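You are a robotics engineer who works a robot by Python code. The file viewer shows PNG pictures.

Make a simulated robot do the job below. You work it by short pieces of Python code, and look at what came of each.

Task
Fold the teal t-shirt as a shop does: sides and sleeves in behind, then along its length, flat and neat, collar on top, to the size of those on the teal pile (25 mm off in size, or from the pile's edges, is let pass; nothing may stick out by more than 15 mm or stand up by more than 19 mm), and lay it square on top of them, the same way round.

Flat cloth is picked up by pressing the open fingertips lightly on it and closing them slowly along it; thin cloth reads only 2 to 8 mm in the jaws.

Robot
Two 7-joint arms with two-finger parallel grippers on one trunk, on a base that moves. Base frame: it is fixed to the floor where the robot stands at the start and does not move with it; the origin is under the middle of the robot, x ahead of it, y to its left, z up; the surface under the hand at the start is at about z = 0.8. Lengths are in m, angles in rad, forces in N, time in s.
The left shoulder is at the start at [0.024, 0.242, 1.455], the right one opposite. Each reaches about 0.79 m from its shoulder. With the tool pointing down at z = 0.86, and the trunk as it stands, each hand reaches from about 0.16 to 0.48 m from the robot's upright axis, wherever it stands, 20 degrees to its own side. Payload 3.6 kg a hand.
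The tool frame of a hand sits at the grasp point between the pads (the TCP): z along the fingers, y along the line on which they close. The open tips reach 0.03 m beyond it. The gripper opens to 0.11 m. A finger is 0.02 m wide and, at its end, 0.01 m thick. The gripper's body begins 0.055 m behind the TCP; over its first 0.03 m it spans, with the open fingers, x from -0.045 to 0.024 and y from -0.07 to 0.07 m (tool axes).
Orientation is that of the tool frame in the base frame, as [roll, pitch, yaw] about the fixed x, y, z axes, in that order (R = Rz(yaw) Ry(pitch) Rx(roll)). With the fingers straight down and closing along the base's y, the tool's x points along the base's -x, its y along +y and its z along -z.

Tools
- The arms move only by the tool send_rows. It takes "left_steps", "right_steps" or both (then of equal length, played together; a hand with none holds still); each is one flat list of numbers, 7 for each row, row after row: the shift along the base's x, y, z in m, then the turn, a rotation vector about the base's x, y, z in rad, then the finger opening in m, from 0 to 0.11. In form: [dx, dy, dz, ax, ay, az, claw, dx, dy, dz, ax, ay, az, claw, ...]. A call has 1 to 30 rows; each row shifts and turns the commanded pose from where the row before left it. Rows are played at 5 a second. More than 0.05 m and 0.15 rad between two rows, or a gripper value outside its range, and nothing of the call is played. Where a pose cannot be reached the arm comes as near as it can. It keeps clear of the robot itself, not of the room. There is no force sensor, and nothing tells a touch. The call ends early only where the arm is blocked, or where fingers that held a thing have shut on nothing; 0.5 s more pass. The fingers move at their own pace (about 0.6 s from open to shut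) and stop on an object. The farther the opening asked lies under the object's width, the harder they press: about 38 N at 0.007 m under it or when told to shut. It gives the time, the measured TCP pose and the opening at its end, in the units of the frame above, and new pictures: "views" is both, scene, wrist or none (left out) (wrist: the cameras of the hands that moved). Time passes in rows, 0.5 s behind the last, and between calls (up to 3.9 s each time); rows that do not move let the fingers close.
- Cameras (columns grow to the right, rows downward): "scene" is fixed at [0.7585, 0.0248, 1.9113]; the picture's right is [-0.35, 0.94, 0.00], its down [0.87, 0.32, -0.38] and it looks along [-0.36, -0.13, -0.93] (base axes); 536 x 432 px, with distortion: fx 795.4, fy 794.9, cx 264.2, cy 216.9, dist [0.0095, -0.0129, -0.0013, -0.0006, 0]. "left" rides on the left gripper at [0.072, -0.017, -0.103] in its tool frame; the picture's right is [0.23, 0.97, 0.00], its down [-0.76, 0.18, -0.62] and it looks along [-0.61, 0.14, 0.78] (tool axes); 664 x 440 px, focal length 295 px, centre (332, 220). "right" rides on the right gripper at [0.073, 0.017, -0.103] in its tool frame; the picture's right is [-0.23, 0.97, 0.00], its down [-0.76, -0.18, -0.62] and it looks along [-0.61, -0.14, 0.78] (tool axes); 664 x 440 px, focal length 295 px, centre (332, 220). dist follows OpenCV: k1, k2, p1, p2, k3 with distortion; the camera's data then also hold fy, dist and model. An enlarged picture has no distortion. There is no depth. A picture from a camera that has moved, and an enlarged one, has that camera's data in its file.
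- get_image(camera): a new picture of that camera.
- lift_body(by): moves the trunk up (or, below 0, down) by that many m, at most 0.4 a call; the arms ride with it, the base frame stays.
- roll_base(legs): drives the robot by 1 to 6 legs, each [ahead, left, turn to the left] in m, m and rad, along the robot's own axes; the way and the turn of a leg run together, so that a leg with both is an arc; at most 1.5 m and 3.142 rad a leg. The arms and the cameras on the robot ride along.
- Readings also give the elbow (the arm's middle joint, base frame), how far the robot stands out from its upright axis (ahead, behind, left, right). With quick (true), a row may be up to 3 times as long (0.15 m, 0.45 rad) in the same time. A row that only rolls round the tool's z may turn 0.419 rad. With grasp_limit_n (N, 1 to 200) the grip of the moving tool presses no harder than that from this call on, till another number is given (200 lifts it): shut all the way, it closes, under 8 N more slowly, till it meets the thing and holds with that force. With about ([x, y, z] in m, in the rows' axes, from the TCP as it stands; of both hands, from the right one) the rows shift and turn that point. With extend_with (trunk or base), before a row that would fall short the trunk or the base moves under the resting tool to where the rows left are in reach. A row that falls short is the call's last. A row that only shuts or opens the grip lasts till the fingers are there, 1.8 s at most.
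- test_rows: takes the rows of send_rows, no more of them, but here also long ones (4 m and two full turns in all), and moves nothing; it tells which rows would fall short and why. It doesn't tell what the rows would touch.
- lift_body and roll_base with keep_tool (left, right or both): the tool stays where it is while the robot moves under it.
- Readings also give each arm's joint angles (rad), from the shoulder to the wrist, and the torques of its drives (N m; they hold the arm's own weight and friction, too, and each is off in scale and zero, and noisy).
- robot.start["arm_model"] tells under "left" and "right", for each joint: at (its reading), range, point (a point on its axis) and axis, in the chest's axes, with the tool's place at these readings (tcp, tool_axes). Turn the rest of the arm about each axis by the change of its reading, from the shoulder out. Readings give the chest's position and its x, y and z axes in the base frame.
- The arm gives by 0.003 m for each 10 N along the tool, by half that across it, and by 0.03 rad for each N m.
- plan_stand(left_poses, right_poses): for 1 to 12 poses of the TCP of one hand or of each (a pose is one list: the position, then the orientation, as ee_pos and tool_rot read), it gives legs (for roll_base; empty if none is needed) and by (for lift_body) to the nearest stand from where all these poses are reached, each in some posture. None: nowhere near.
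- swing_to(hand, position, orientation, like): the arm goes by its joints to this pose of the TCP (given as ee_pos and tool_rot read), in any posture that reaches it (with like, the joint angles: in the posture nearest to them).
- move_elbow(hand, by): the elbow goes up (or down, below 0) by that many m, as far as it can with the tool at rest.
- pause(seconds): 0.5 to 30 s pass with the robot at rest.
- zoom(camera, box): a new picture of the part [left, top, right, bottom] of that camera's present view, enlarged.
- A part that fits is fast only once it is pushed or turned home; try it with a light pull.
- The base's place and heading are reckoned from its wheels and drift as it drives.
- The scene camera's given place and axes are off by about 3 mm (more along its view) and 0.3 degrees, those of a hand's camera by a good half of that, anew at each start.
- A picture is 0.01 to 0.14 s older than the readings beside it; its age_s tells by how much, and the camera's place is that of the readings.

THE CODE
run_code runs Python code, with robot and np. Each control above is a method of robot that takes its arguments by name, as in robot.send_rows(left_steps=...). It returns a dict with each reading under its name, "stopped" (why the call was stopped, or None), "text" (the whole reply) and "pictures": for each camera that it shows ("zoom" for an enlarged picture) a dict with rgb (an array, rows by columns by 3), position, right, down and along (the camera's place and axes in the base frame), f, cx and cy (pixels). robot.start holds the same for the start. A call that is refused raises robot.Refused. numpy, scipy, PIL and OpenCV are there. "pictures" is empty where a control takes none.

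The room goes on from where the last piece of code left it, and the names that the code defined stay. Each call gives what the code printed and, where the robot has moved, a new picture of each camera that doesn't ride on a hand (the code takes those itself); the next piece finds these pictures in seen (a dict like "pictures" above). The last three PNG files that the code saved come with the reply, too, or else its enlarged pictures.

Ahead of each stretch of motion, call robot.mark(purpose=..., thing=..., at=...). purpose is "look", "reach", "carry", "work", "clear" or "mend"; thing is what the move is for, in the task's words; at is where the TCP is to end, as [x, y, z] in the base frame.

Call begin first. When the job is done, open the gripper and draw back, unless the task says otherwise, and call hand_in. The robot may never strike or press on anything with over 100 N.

Request:
begin()

```text
The code runs in /workdir/runs/start0.
clock: 0.0
left_ee_pos: [0.411, 0.0307, 1.009]
left_tool_rot: [3.136, -0.005, -3.138]
left_grip_width: 0.1101
left_joint angles: [0.41, -0.141, -0.543, 1.318, 0.841, -2.159, 1.321]
left_joint torques: [10.3, -4.42, -0.07, 6.1, 0.07, 0.02, 0.1]
left_elbow: [0.166, 0.183, 1.1819]
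right_ee_pos: [0.4014, -0.311, 1.0133]
right_tool_rot: [3.141, 0.004, 3.14]
right_grip_width: 0.1101
right_joint angles: [0.534, 0.812, -0.888, 1.613, 1.431, -1.7, 1.127]
right_joint torques: [10.19, 6.35, 6.31, 3.76, 0.0, 0.06, -0.03]
right_elbow: [0.1552, -0.453, 1.2641]
trunk travel left (down, up): [-0.568, 0.195]
robot x, y, heading: [-0.0003, -0.0014, -0.008]
stands out: [0.46, 0.28, 0.3, 0.53]
chest position: [0.0047, -0.0003, 1.4551]
chest axes: [[0.9999, 0.0, -0.0118], [0.0, 1.0, 0.0002], [0.0118, -0.0002, 0.9999]]
at 0 s; pictures: scene
```

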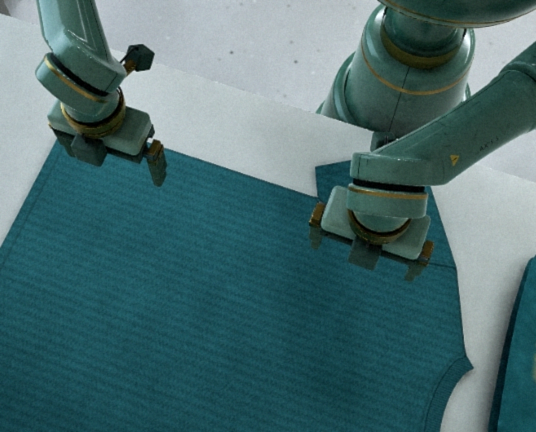

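```python
from PIL import Image
import json
print(robot.start.keys())
print(robot.start['text'] if 'text' in robot.start else '')
print(robot.start['arm_model'])
P={}
for c in ['scene','left','right']:
    r=robot.get_image(camera=c)
    p=r['pictures'][c]; P[c]=p
    print(c,{k:v for k,v in p.items() if k!='rgb'})
    im=Image.fromarray(p['rgb']); im=im.resize((im.width*2,im.height*2),Image.LANCZOS); im.save(f'{c}0.png')
```

```text
dict_keys(['stopped', 'text', 'clock', 'left_ee_pos', 'left_tool_rot', 'left_grip_width', 'left_joint angles', 'left_joint torques', 'left_elbow', 'right_ee_pos', 'right_tool_rot', 'right_grip_width', 'right_joint angles', 'right_joint torques', 'right_elbow', 'trunk travel left (down, up)', 'robot x, y, heading', 'stands out', 'chest position', 'chest axes', 'pictures', 'arm_model'])
clock: 0.0
left_ee_pos: [0.411, 0.0307, 1.009]
left_tool_rot: [3.136, -0.005, -3.138]
left_grip_width: 0.1101
left_joint angles: [0.41, -0.141, -0.543, 1.318, 0.841, -2.159, 1.321]
left_joint torques: [10.3, -4.42, -0.07, 6.1, 0.07, 0.02, 0.1]
left_elbow: [0.166, 0.183, 1.1819]
right_ee_pos: [0.4014, -0.311, 1.0133]
right_tool_rot: [3.141, 0.004, 3.14]
right_grip_width: 0.1101
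right_joint angles: [0.534, 0.812, -0.888, 1.613, 1.431, -1.7, 1.127]
right_joint torques: [10.19, 6.35, 6.31, 3.76, 0.0, 0.06, -0.03]
right_elbow: [0.1552, -0.453, 1.2641]
trunk travel left (down, up): [-0.568, 0.195]
robot x, y, heading: [-0.0003, -0.0014, -0.008]
stands out: [0.46, 0.28, 0.3, 0.53]
chest position: [0.0047, -0.0003, 1.4551]
chest axes: [[0.9999, 0.0, -0.0118], [0.0, 1.0, 0.0002], [0.0118, -0.0002, 0.9999]]
{'left': {'at': [0.41085, -0.14155, -0.54332, 1.31755, 0.84055, -2.15862, 1.32156], 'range': [[-1.15192, 2.96706], [-0.40143, 2.56563], [-2.56563, 2.56563], [0.03491, 2.51327], [-2.86234, 2.86234], [-2.86234, 2.86234], [-3.00197, 3.00197]], 'point': [[0.0195, 0.1739, 0.0002], [0.0195, 0.242, 0.0002], [0.0565, 0.2287, -0.0847], [0.165, 0.183, -0.271], [0.2472, 0.1338, -0.284], [0.4098, 0.0298, -0.251], [0.4102, 0.0301, -0.306]], 'axis': [[0.0, -1.0, 0.0002], [0.9166, 0.0001, 0.3997], [-0.3957, 0.1412, 0.9074], [-0.5221, -0.8475, -0.0958], [-0.8305, 0.5308, -0.1688], [-0.8421, -0.2185, 0.4932], [-0.007, -0.0051, 1.0]], 'slides': [False, False, False, False, False, False, False], 'tcp': [0.4112, 0.0308, -0.441], 'tool_axes': [[-1.0, -0.0028, -0.007], [-0.0029, 1.0, 0.0051], [0.007, 0.0051, -1.0]]}, 'right': {'at': [0.53372, 0.81228, -0.8889, 1.61234, 1.43082, -1.70082, 1.12748], 'range': [[-1.15192, 2.96706], [-0.40143, 2.56563], [-2.56563, 2.56563], [0.03491, 2.51327], [-2.86234, 2.86234], [-2.86234, 2.86234], [-3.00197, 3.00197]], 'point': [[0.0195, -0.1734, 0.0003], [0.0195, -0.2415, 0.0003], [0.0523, -0.3094, -0.0551], [0.1529, -0.4524, -0.1892], [0.2392, -0.421, -0.2195], [0.3986, -0.3106, -0.2468], [0.3995, -0.3106, -0.3018]], 'axis': [[0.0, -1.0, 0.0002], [-0.8607, -0.0001, -0.5091], [0.3501, -0.726, -0.5919], [0.4353, -0.4334, 0.7891], [0.8141,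 0.5637, -0.1396], [0.7893, -0.3734, -0.4874], [0.0163, 0.0002, -0.9999]], 'slides': [False, False, False, False, False, False, False], 'tcp': [0.4017, -0.3105, -0.4368], 'tool_axes': [[-0.9999, 0.0026, -0.0163], [0.0026, 1.0, 0.0002], [0.0163, 0.0002, -0.9999]]}}
scene {'position': array([0.7585, 0.0248, 1.9113]), 'right': array([-0.3467,  0.938 ,  0.    ]), 'down': array([ 0.8681,  0.3209, -0.3786]), 'along': array([-0.3552, -0.1313, -0.9255]), 'f': 795.4, 'cx': 264.2, 'cy': 216.9, 'fy': 794.9, 'dist': array([ 0.0095, -0.0129, -0.0013, -0.0006,  0.    ]), 'model': 'radial', 'age_s': 0.03}
left {'position': array([0.3385, 0.0128, 1.1136]), 'right': array([-0.2299,  0.9732,  0.0067]), 'down': array([0.7639, 0.1762, 0.6208]), 'along': array([ 0.603 ,  0.1478, -0.784 ]), 'f': 294.8, 'cx': 332.0, 'cy': 220.0, 'age_s': 0.026}
right {'position': array([ 0.3292, -0.2947,  1.1159]), 'right': array([0.2298, 0.9733, 0.0022]), 'down': array([ 0.7581, -0.1803,  0.6267]), 'along': array([ 0.6104, -0.1424, -0.7793]), 'f': 294.8, 'cx': 332.0, 'cy': 220.0, 'age_s': 0.053}
at 0 s; pictures: scene0.png, left0.png, right0.png
```

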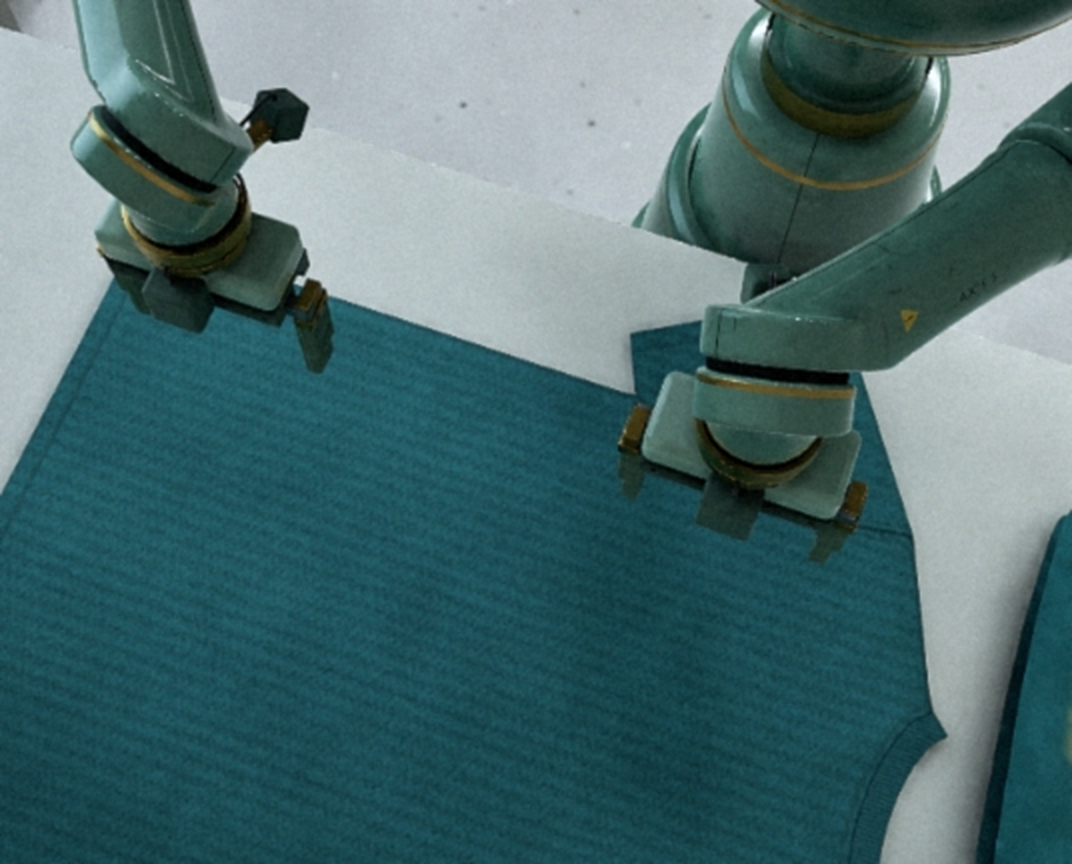

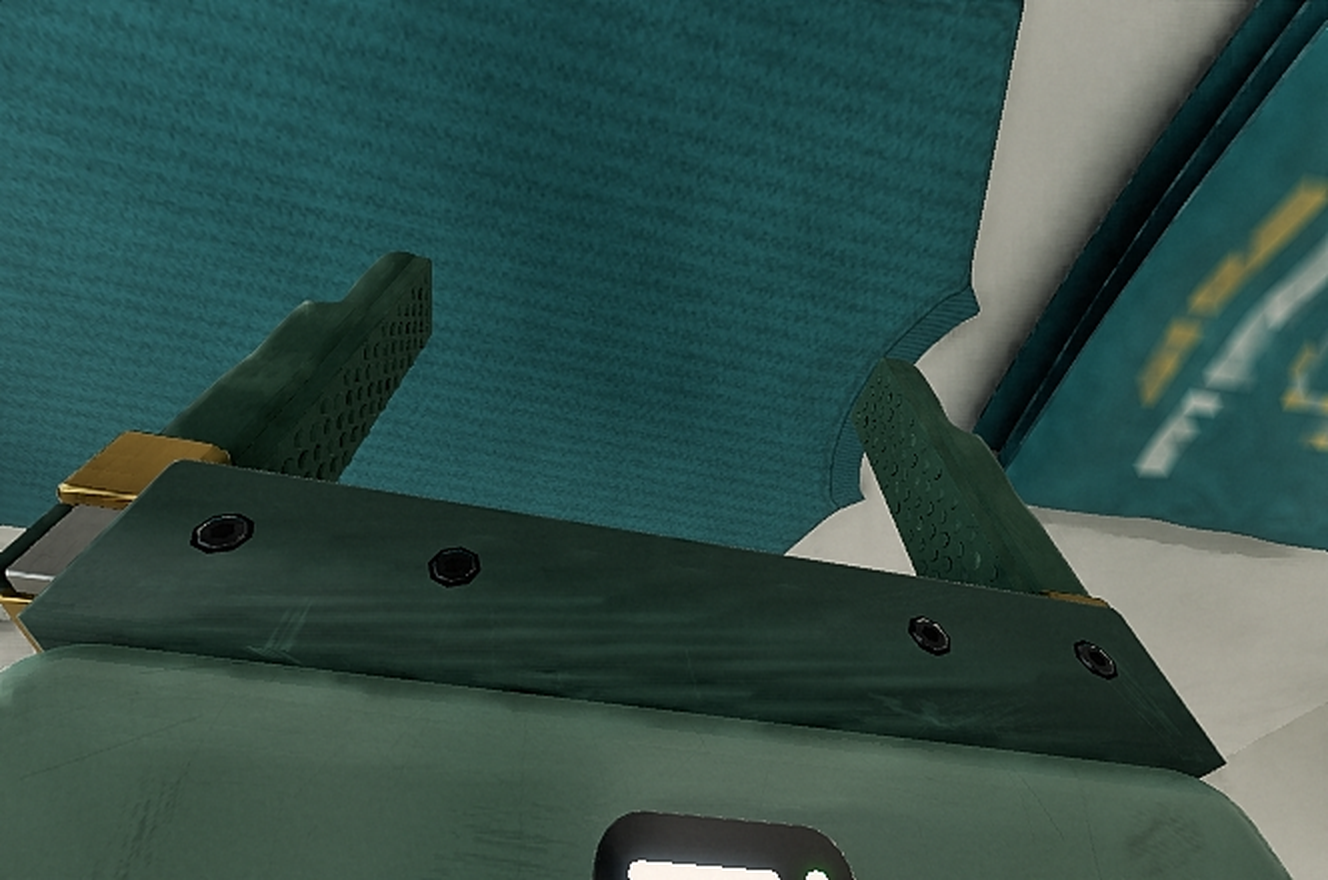

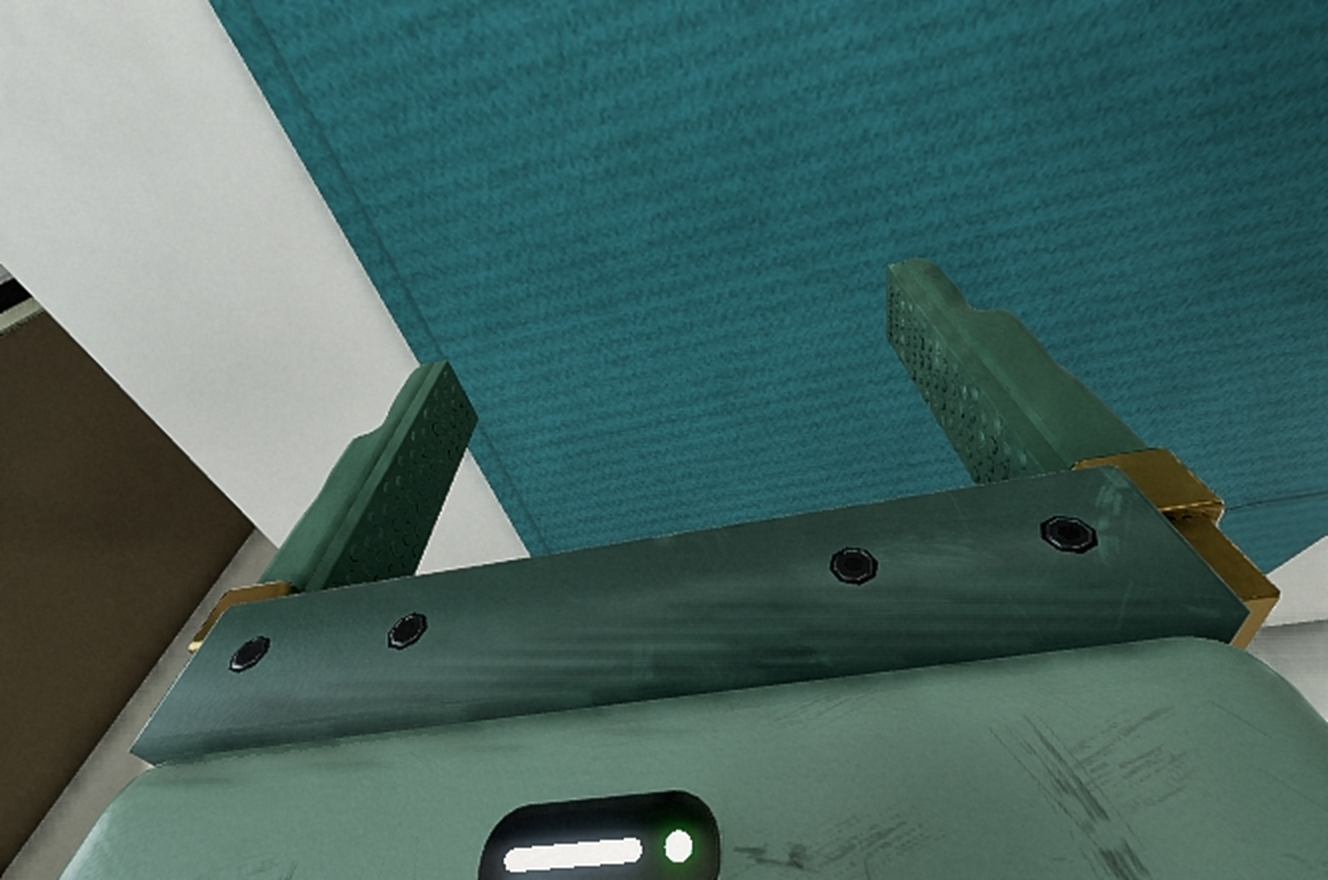

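```python
import cv2
from PIL import ImageDraw
def proj(p,X):
    X=np.asarray(X,float); d=X-p['position']
    z=d@p['along']; x=d@p['right']/z; y=d@p['down']/z
    if 'dist' in p and p['dist'] is not None:
        k1,k2,p1,p2,k3=p['dist']; r2=x*x+y*y; k=1+k1*r2+k2*r2*r2+k3*r2**3
        x,y=x*k+2*p1*x*y+p2*(r2+2*x*x), y*k+p1*(r2+2*y*y)+2*p2*x*y
    u=p['f']*x+p['cx']; v=p.get('fy',p['f'])*y+p['cy']
    return np.where(z>0.01,u,-1e4),np.where(z>0.01,v,-1e4)
def ray(p,u,v):
    x=(u-p['cx'])/p['f']; y=(v-p['cy'])/p.get('fy',p['f'])
    if 'dist' in p and p['dist'] is not None:
        x,y=cv2.undistortPoints(np.array([[[x,y]]],float),np.eye(3),np.array(p['dist'],float))[0,0]
    d=p['along']+x*p['right']+y*p['down']; return d/np.linalg.norm(d)
def bp(p,u,v,z=0.8):
    d=ray(p,u,v); return p['position']+d*(z-p['position'][2])/d[2]
def tri(obs):
    A=np.zeros((3,3));b=np.zeros(3)
    for p,u,v in obs:
        d=ray(p,u,v);M=np.eye(3)-np.outer(d,d);A+=M;b+=M@p['position']
    X=np.linalg.solve(A,b)
    return X,[np.round(np.array(proj(p,X))-(u,v),1) for p,u,v in obs]
def ortho(p,name=None,z=0.8,xr=(0.05,1.05),yr=(-0.65,0.7),s=1000,grid=0.05,gain=1.3):
    # image: up = +x, left = +y
    W=int((yr[1]-yr[0])*s);H=int((xr[1]-xr[0])*s)
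    yy,xx=np.meshgrid(yr[1]-(np.arange(W)+.5)/s,xr[1]-(np.arange(H)+.5)/s)
    u,v=proj(p,np.stack([xx,yy,np.full_like(xx,z)],-1))
    o=cv2.remap(p['rgb'],u.astype('f4'),v.astype('f4'),cv2.INTER_CUBIC)
    if name is None: return o
    o=np.clip(o*gain,0,255).astype('u1')
    im=Image.fromarray(o); d=ImageDraw.Draw(im,'RGBA')
    for x in np.arange(np.ceil(xr[0]/grid)*grid,xr[1],grid):
        r=(xr[1]-x)*s; d.line([(0,r),(W,r)],fill=(255,255,0,55)); d.text((2,r-11),f'{x:.2f}',fill=(255,60,60,255))
    for y in np.arange(np.ceil(yr[0]/grid)*grid,yr[1],grid):
        c=(yr[1]-y)*s; d.line([(c,0),(c,H)],fill=(255,255,0,55)); d.text((c+2,2),f'{y:.2f}',fill=(255,60,60,255))
    im.save(name); return o
for c in P: ortho(P[c],f'o_{c}.png')
print(tri([(P['scene'],946/2,737/2),(P['left'],978/2,313/2)]))
```

```text
(array([0.44604473, 0.22192393, 0.80595818]), [array([ 1.6, -0.7]), array([-2.4,  0.5])])
at 0 s; pictures: o_scene.png, o_left.png, o_right.png
```

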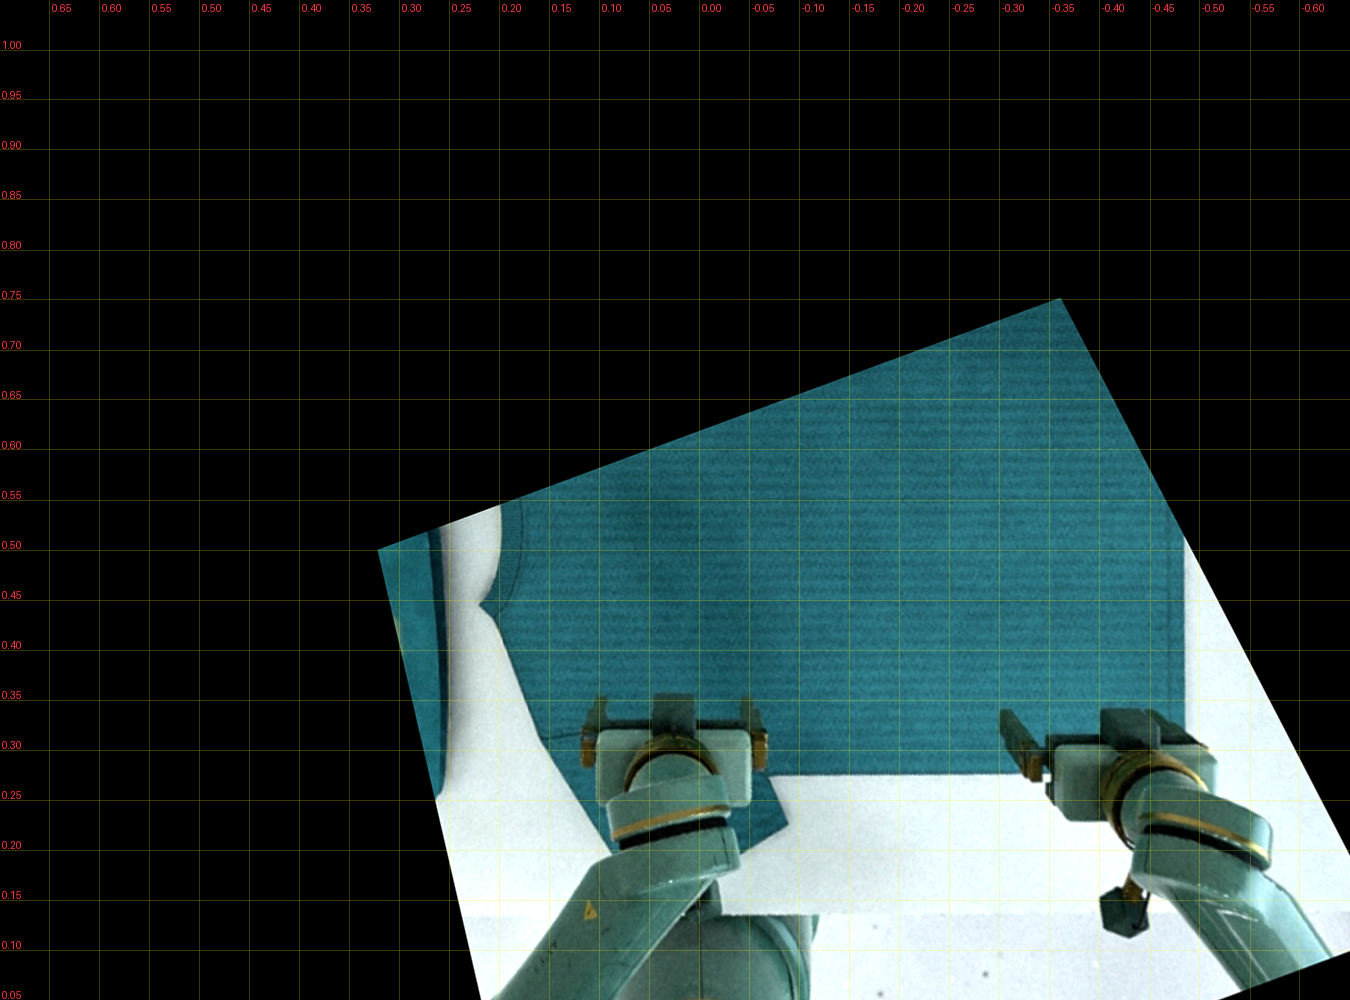

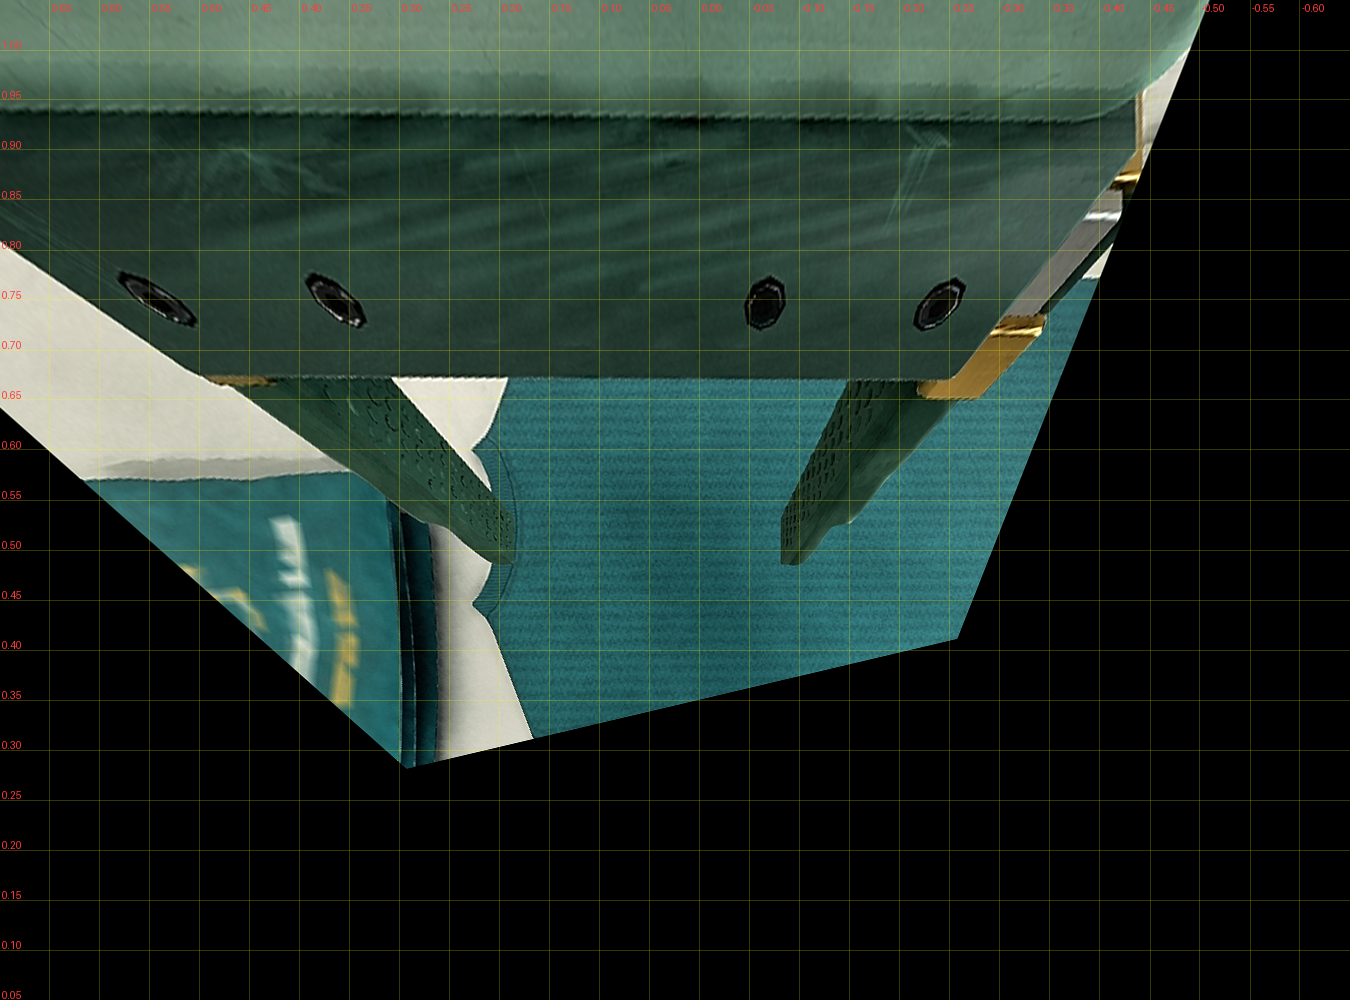

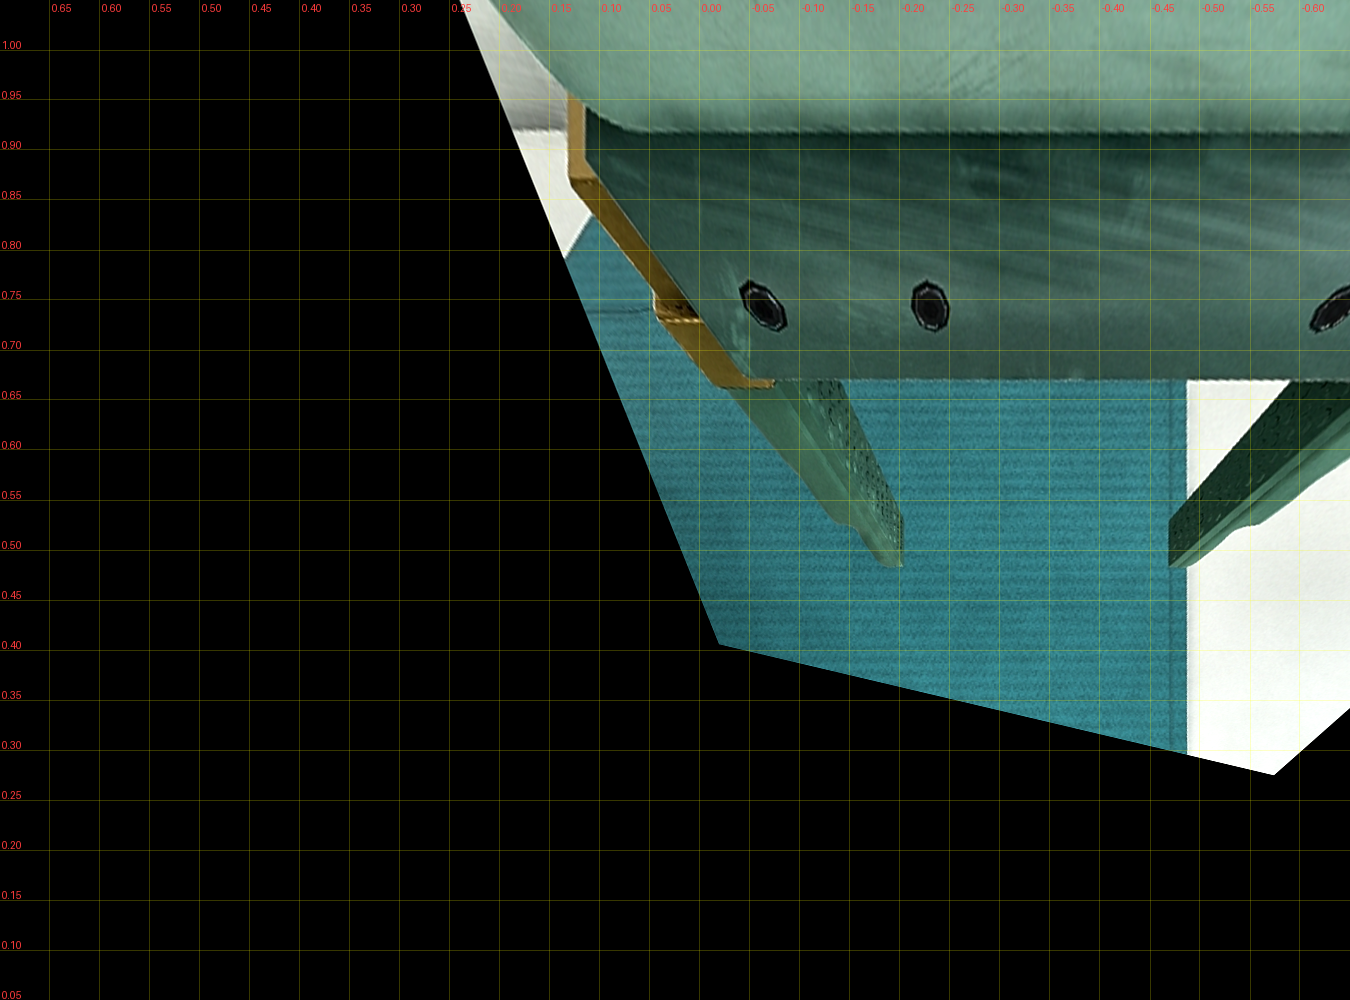

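```python
from scipy.spatial.transform import Rotation as Rot
def Rdown(yaw=0,tilt=0,tdir=0):
    # yaw about z from the default pose; tilt: fingers lean toward horizontal direction tdir
    R0=Rot.from_matrix(np.diag([-1,1,-1.]))
    ax=np.array([np.sin(tdir),-np.cos(tdir),0])
    return Rot.from_rotvec(ax*tilt)*Rot.from_euler('z',yaw)*R0
def pose(p,R): return [float(x) for x in p]+[float(x) for x in R.as_euler('xyz')]
print(Rdown(0,0.5,0).as_matrix()[:,2])
for x in [0.55,0.6,0.65,0.7,0.75,0.8,0.85]:
  for t in [0,0.5,0.8]:
    r=robot.plan_stand(left_poses=[pose([x,0.13,0.83],Rdown(0,t))],right_poses=[pose([min(x,0.75),-0.45,0.83],Rdown(0,t))])
    print(x,t,r['text'][:200].replace('\n',' | '))
ortho(P['right'],'o_right.png',xr=(0.2,1.2),yr=(-1.2,0.3),s=800)
```

```text
[ 0.47942554  0.         -0.87758256]
0.55 0 legs: [] | by: -0.4
0.55 0.5 legs: [] | by: -0.3
0.55 0.8 legs: [] | by: -0.3
0.6 0 legs: [] | by: -0.5
0.6 0.5 legs: [] | by: -0.4
0.6 0.8 legs: [] | by: -0.3
0.65 0 legs: [] | by: -0.5
0.65 0.5 legs: [] | by: -0.4
0.65 0.8 legs: [] | by: -0.4
0.7 0 legs: None | by: None
0.7 0.5 legs: [] | by: -0.5
0.7 0.8 legs: [] | by: -0.5
0.75 0 legs: None | by: None
0.75 0.5 legs: [] | by: -0.5
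0.75 0.8 legs: [] | by: -0.5
0.8 0 legs: None | by: None
0.8 0.5 legs: [] | by: -0.5
0.8 0.8 legs: [] | by: -0.5
0.85 0 legs: None | by: None
0.85 0.5 legs: None | by: None
0.85 0.8 legs: [] | by: -0.5
at 0 s; pictures: scene, o_right.png
```

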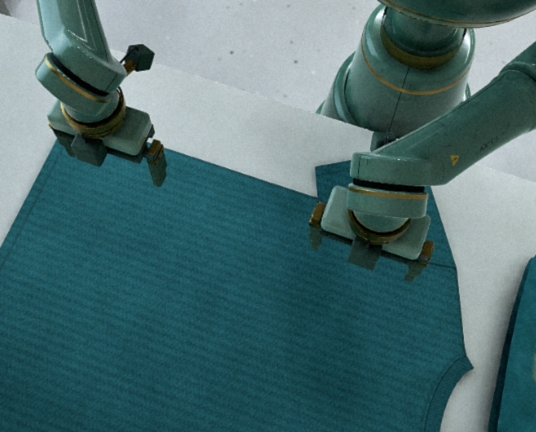

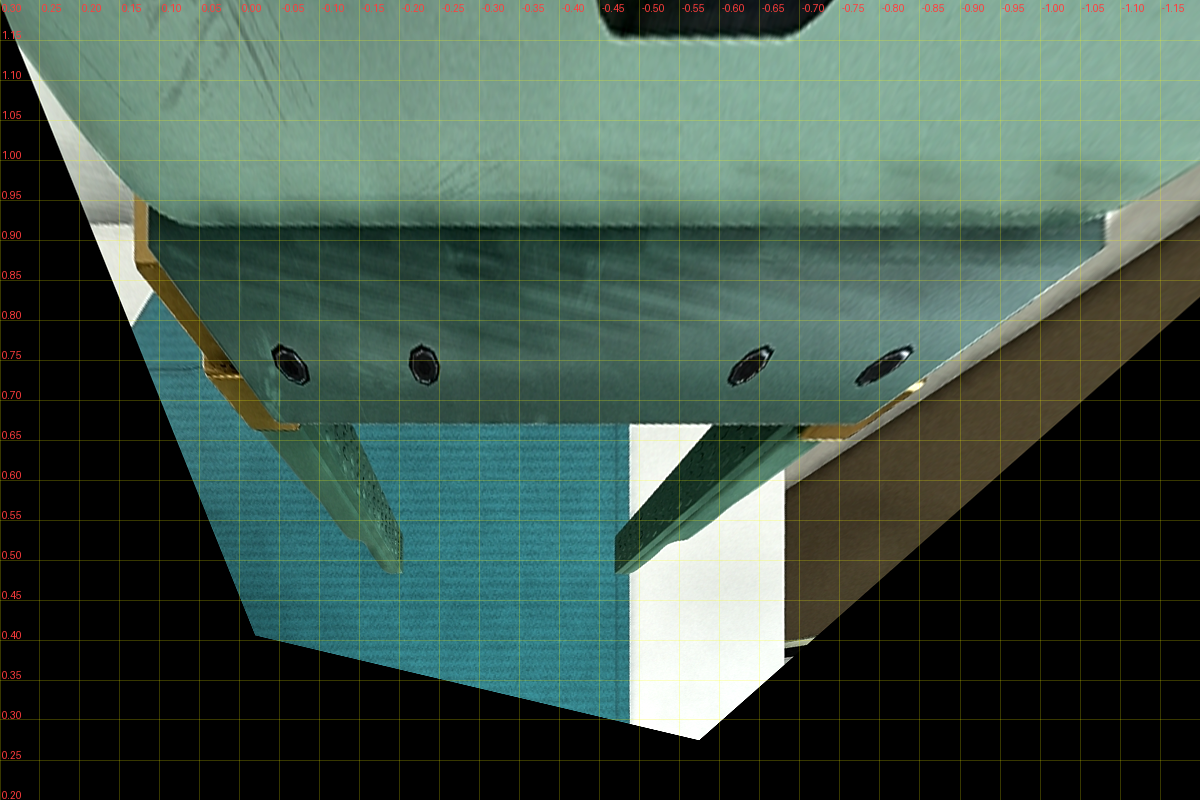

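```python
from scipy.spatial.transform import Slerp
S=dict(robot.start)
def upd(r):
    for k,v in r.items():
        if k not in('pictures','text'): S[k]=v
    return r
def cur(h): return np.array(S[h+'_ee_pos'],float),Rot.from_euler('xyz',S[h+'_tool_rot'])
CMD={h:[*cur(h),0.11] for h in('left','right')}
def rows_from(h,pts,start=None):
    p,R,_=start or CMD[h]; out=[]
    for q,Q,g in pts:
        out+= [float(x) for x in (np.asarray(q)-p)]+[float(x) for x in (Q*R.inv()).as_rotvec()]+[float(g)]
        p,R=np.asarray(q,float),Q
    return out
def seg(a,b,n,ease=True):
    sl=Slerp([0,1],Rot.concatenate([a[1],b[1]])); o=[]
    for i in range(1,n+1):
        t=i/n
        if ease: t=0.5*t+0.5*(t*t*(3-2*t))
        o.append([np.asarray(a[0])*(1-t)+np.asarray(b[0])*t,sl(t),a[2]*(1-t)+b[2]*t])
    return o
def show(r):
    print('stopped:',r['stopped'])
    for k in ['clock','left_ee_pos','left_tool_rot','left_grip_width','left_joint angles','left_elbow','right_ee_pos','right_tool_rot','right_grip_width','right_joint angles','right_elbow','chest position','robot x, y, heading']:
        if k in r: print(' ',k,r[k])
def go(L=None,R=None,test=False,quiet=False,**kw):
    a={}
    if L: a['left_steps']=rows_from('left',L)
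    if R: a['right_steps']=rows_from('right',R)
    if test:
        r=robot.test_rows(**a); print(r['text']); return r
    r=upd(robot.send_rows(**a,**kw))
    if L: CMD['left']=list(L[-1])
    if R: CMD['right']=list(R[-1])
    if r['stopped']: print(r['text'])
    elif not quiet: show(r)
    return r
def save(p,name,k=2,gain=1.0):
    im=Image.fromarray(np.clip(p['rgb']*float(gain),0,255).astype('u1')); im.resize((int(im.width*k),int(im.height*k)),Image.LANCZOS).save(name)
def pic(c): return robot.get_image(camera=c)['pictures'][c]
tgt=[np.array([0.33,0.33,1.20]),Rdown(0,0.0),0.11]
L=seg(CMD['left'],tgt,10)
go(L=L,test=True)
```

```text
every row is in reach
at 0 s; pictures: scene
```

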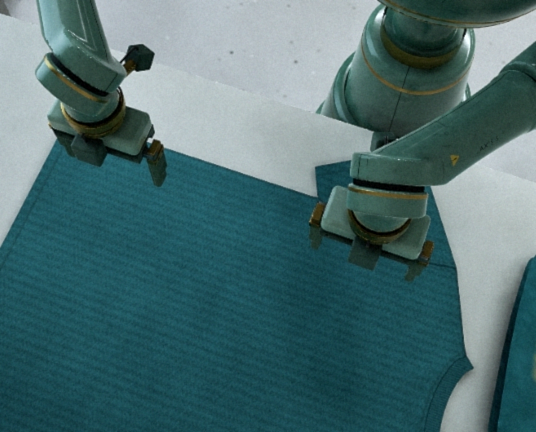

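```python
robot.mark(purpose='look',thing='teal pile',at=[0.33,0.33,1.20])
r=go(L=L)
P1={c:pic(c) for c in ['left','scene']}
save(P1['left'],'left1.png',2,1.2)
ortho(P1['left'],'o_left1.png',xr=(0.1,1.0),yr=(-0.3,1.0),z=0.8)
ortho(P1['scene'],'o_scene1.png',xr=(0.1,0.8),yr=(-0.55,0.35),s=1400)
```

```text
stopped: None
  clock 3.3
  left_ee_pos [0.3299, 0.33, 1.1996]
  left_tool_rot [-3.138, 0.002, 3.14]
  left_grip_width 0.1101
  left_joint angles [0.653, 1.213, -0.742, 2.201, 2.002, -2.07, 1.543]
  left_elbow [0.118, 0.527, 1.3648]
  right_ee_pos [0.4013, -0.3107, 1.0133]
  right_tool_rot [3.141, 0.004, 3.138]
  right_grip_width 0.1101
  right_joint angles [0.534, 0.812, -0.888, 1.613, 1.431, -1.702, 1.127]
  right_elbow [0.1552, -0.453, 1.2641]
  chest position [0.0045, 0.0, 1.455]
  robot x, y, heading [-0.0003, -0.0014, -0.008]
at 3 s; pictures: scene, left1.png, o_left1.png, o_scene1.png
```

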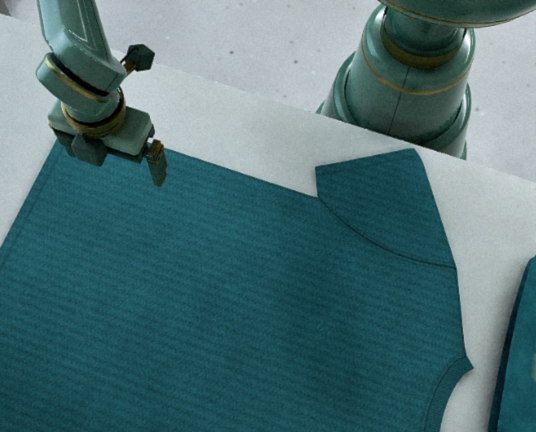

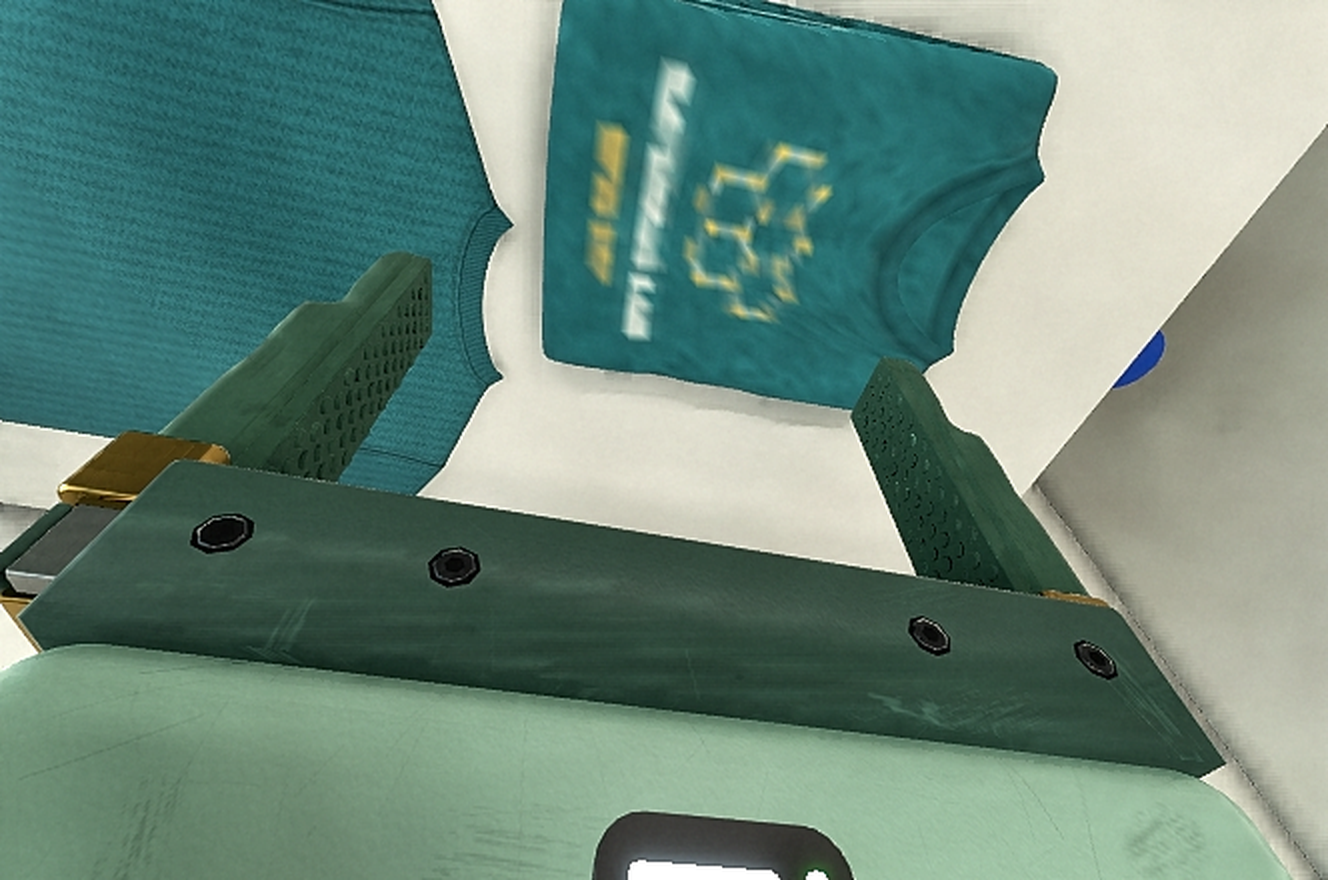

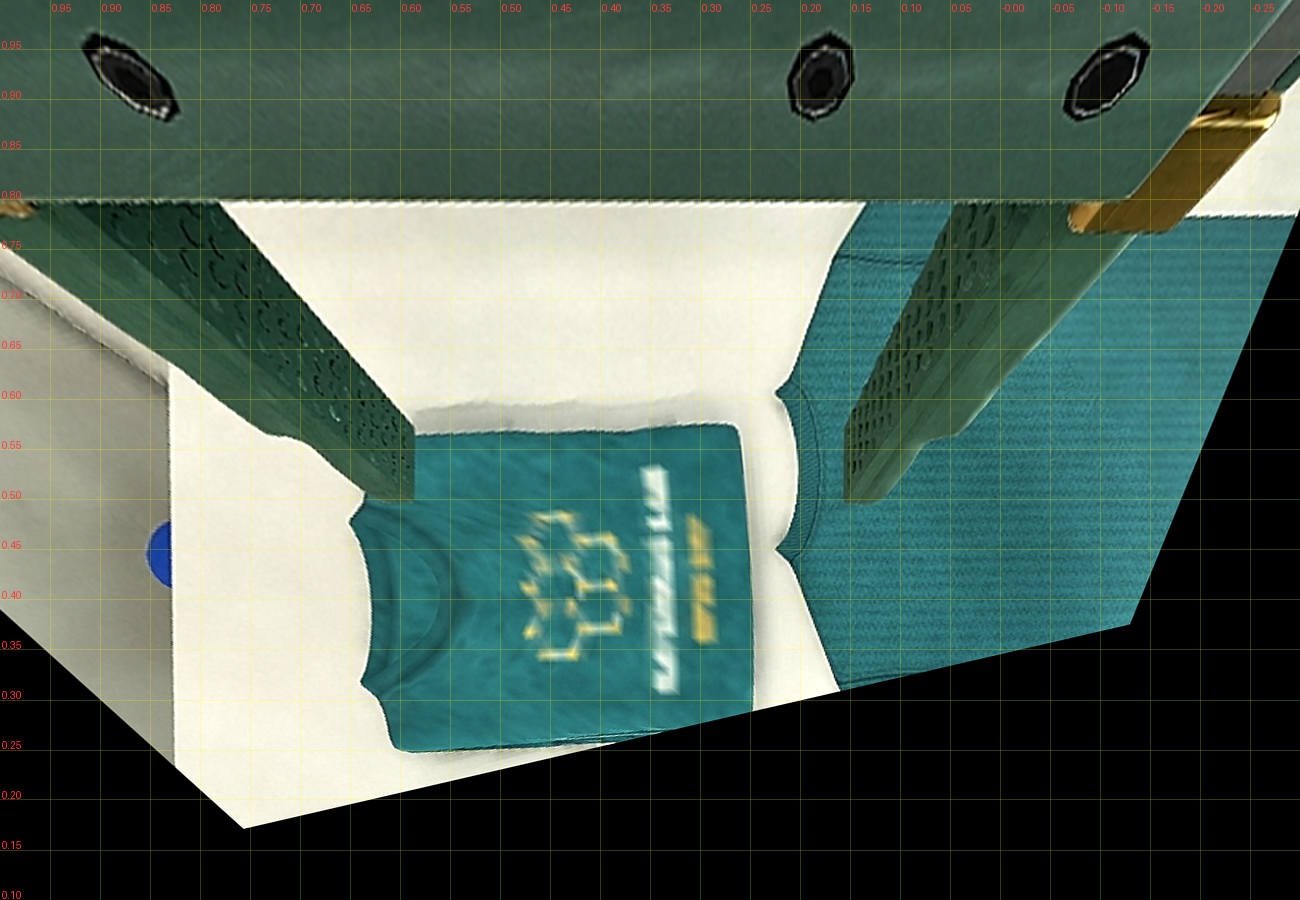

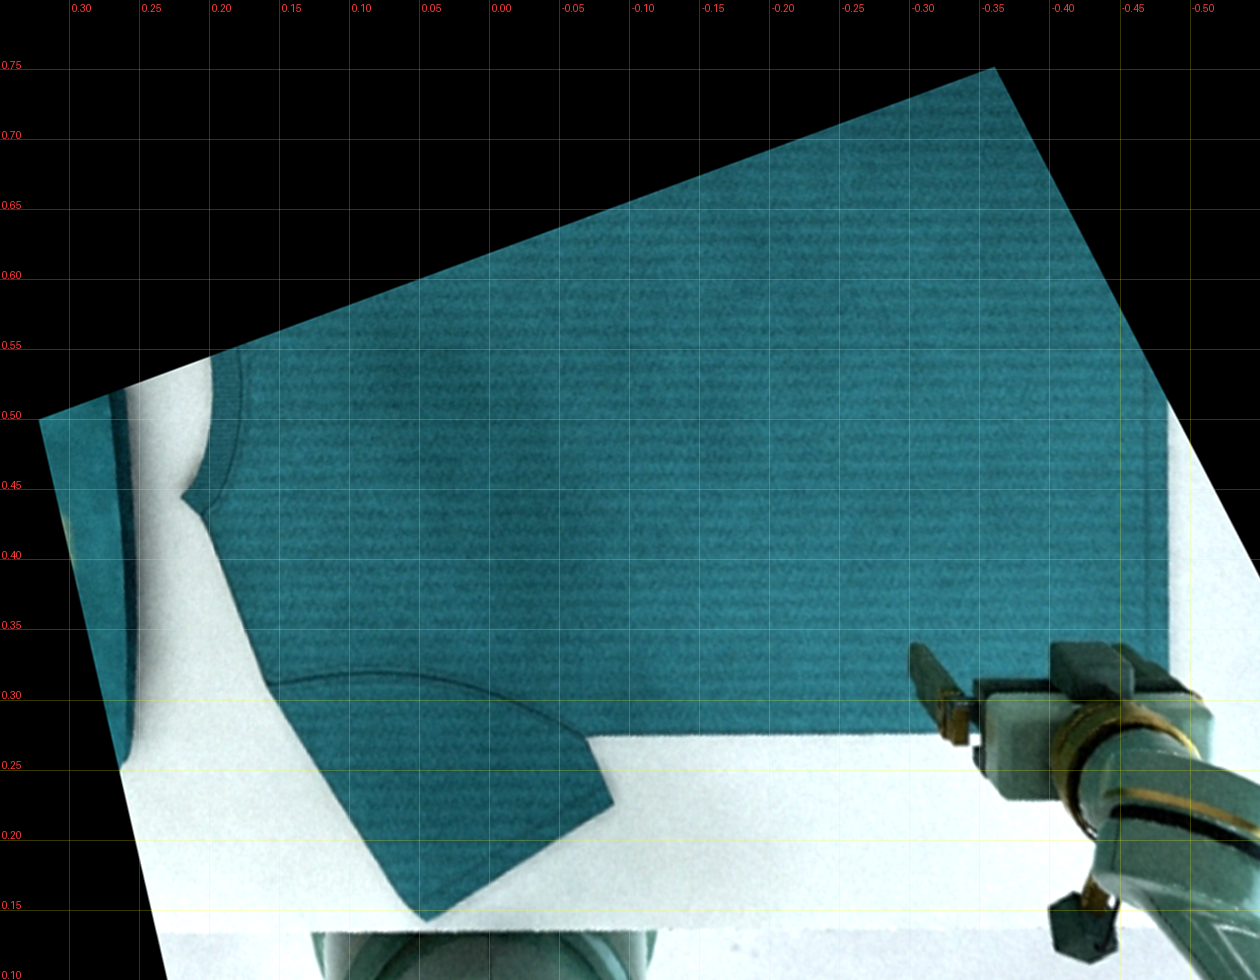

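```python
print('collar tip near',tri([(P['scene'],946/2,737/2),(P['left'],978/2,313/2),(P1['left'],512/2,225/2)]))
print('white text far end',tri([(P['left'],1152/2,472/2),(P1['left'],634/2,337/2)]))
print('yellow text',tri([(P['left'],1150/2,398/2),(P1['left'],597/2,280/2)]))
print('yellow text2',tri([(P['left'],1315/2,187/2),(P1['left'],611/2,127/2)]))
for zz in [0.82,0.83,0.84]:
    a=ortho(P['left'],z=zz,xr=(0.28,0.56),yr=(0.27,0.5)).astype(float); b=ortho(P1['left'],z=zz,xr=(0.28,0.56),yr=(0.27,0.5)).astype(float)
    ta=a[40:200,110:215,0].astype('f4'); 
    m=cv2.matchTemplate(b[...,0].astype('f4'),ta,cv2.TM_CCOEFF_NORMED); print(zz,cv2.minMaxLoc(m))
z1=robot.zoom(camera='left',box=[250,0,550,220])['pictures']['zoom']
save(z1,'z1.png',1.5,1.3)
ortho(P1['left'],'o_left1.png',xr=(0.2,0.65),yr=(0.15,0.7),z=0.83,s=2200,grid=0.02)
z2=robot.zoom(camera='scene',box=[400,230,536,432])['pictures']['zoom']
save(z2,'z2.png',1.5,1.5)
```

```text
collar tip near (array([0.44724734, 0.22339281, 0.80521844]), [array([2.3, 0.6]), array([-2.1,  1.4]), array([-1. , -1.6])])
white text far end (array([0.49643417, 0.3419848 , 0.86029274]), [array([-1. ,  2.4]), array([ 0.4, -1.7])])
yellow text (array([0.45302616, 0.30354752, 0.85990305]), [array([-1.3,  3.2]), array([ 0.3, -2.2])])
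yellow text2 (array([0.34548517, 0.29546062, 0.85710136]), [array([-1.3,  2.3]), array([-0. , -1.4])])
0.82 (-0.34659847617149353, 0.3517179787158966, (82, 40), (25, 26))
0.83 (-0.39362895488739014, 0.3922775685787201, (73, 41), (16, 27))
0.84 (-0.32617929577827454, 0.8289431929588318, (62, 3), (124, 35))
at 3 s; pictures: z1.png, o_left1.png, z2.png
```

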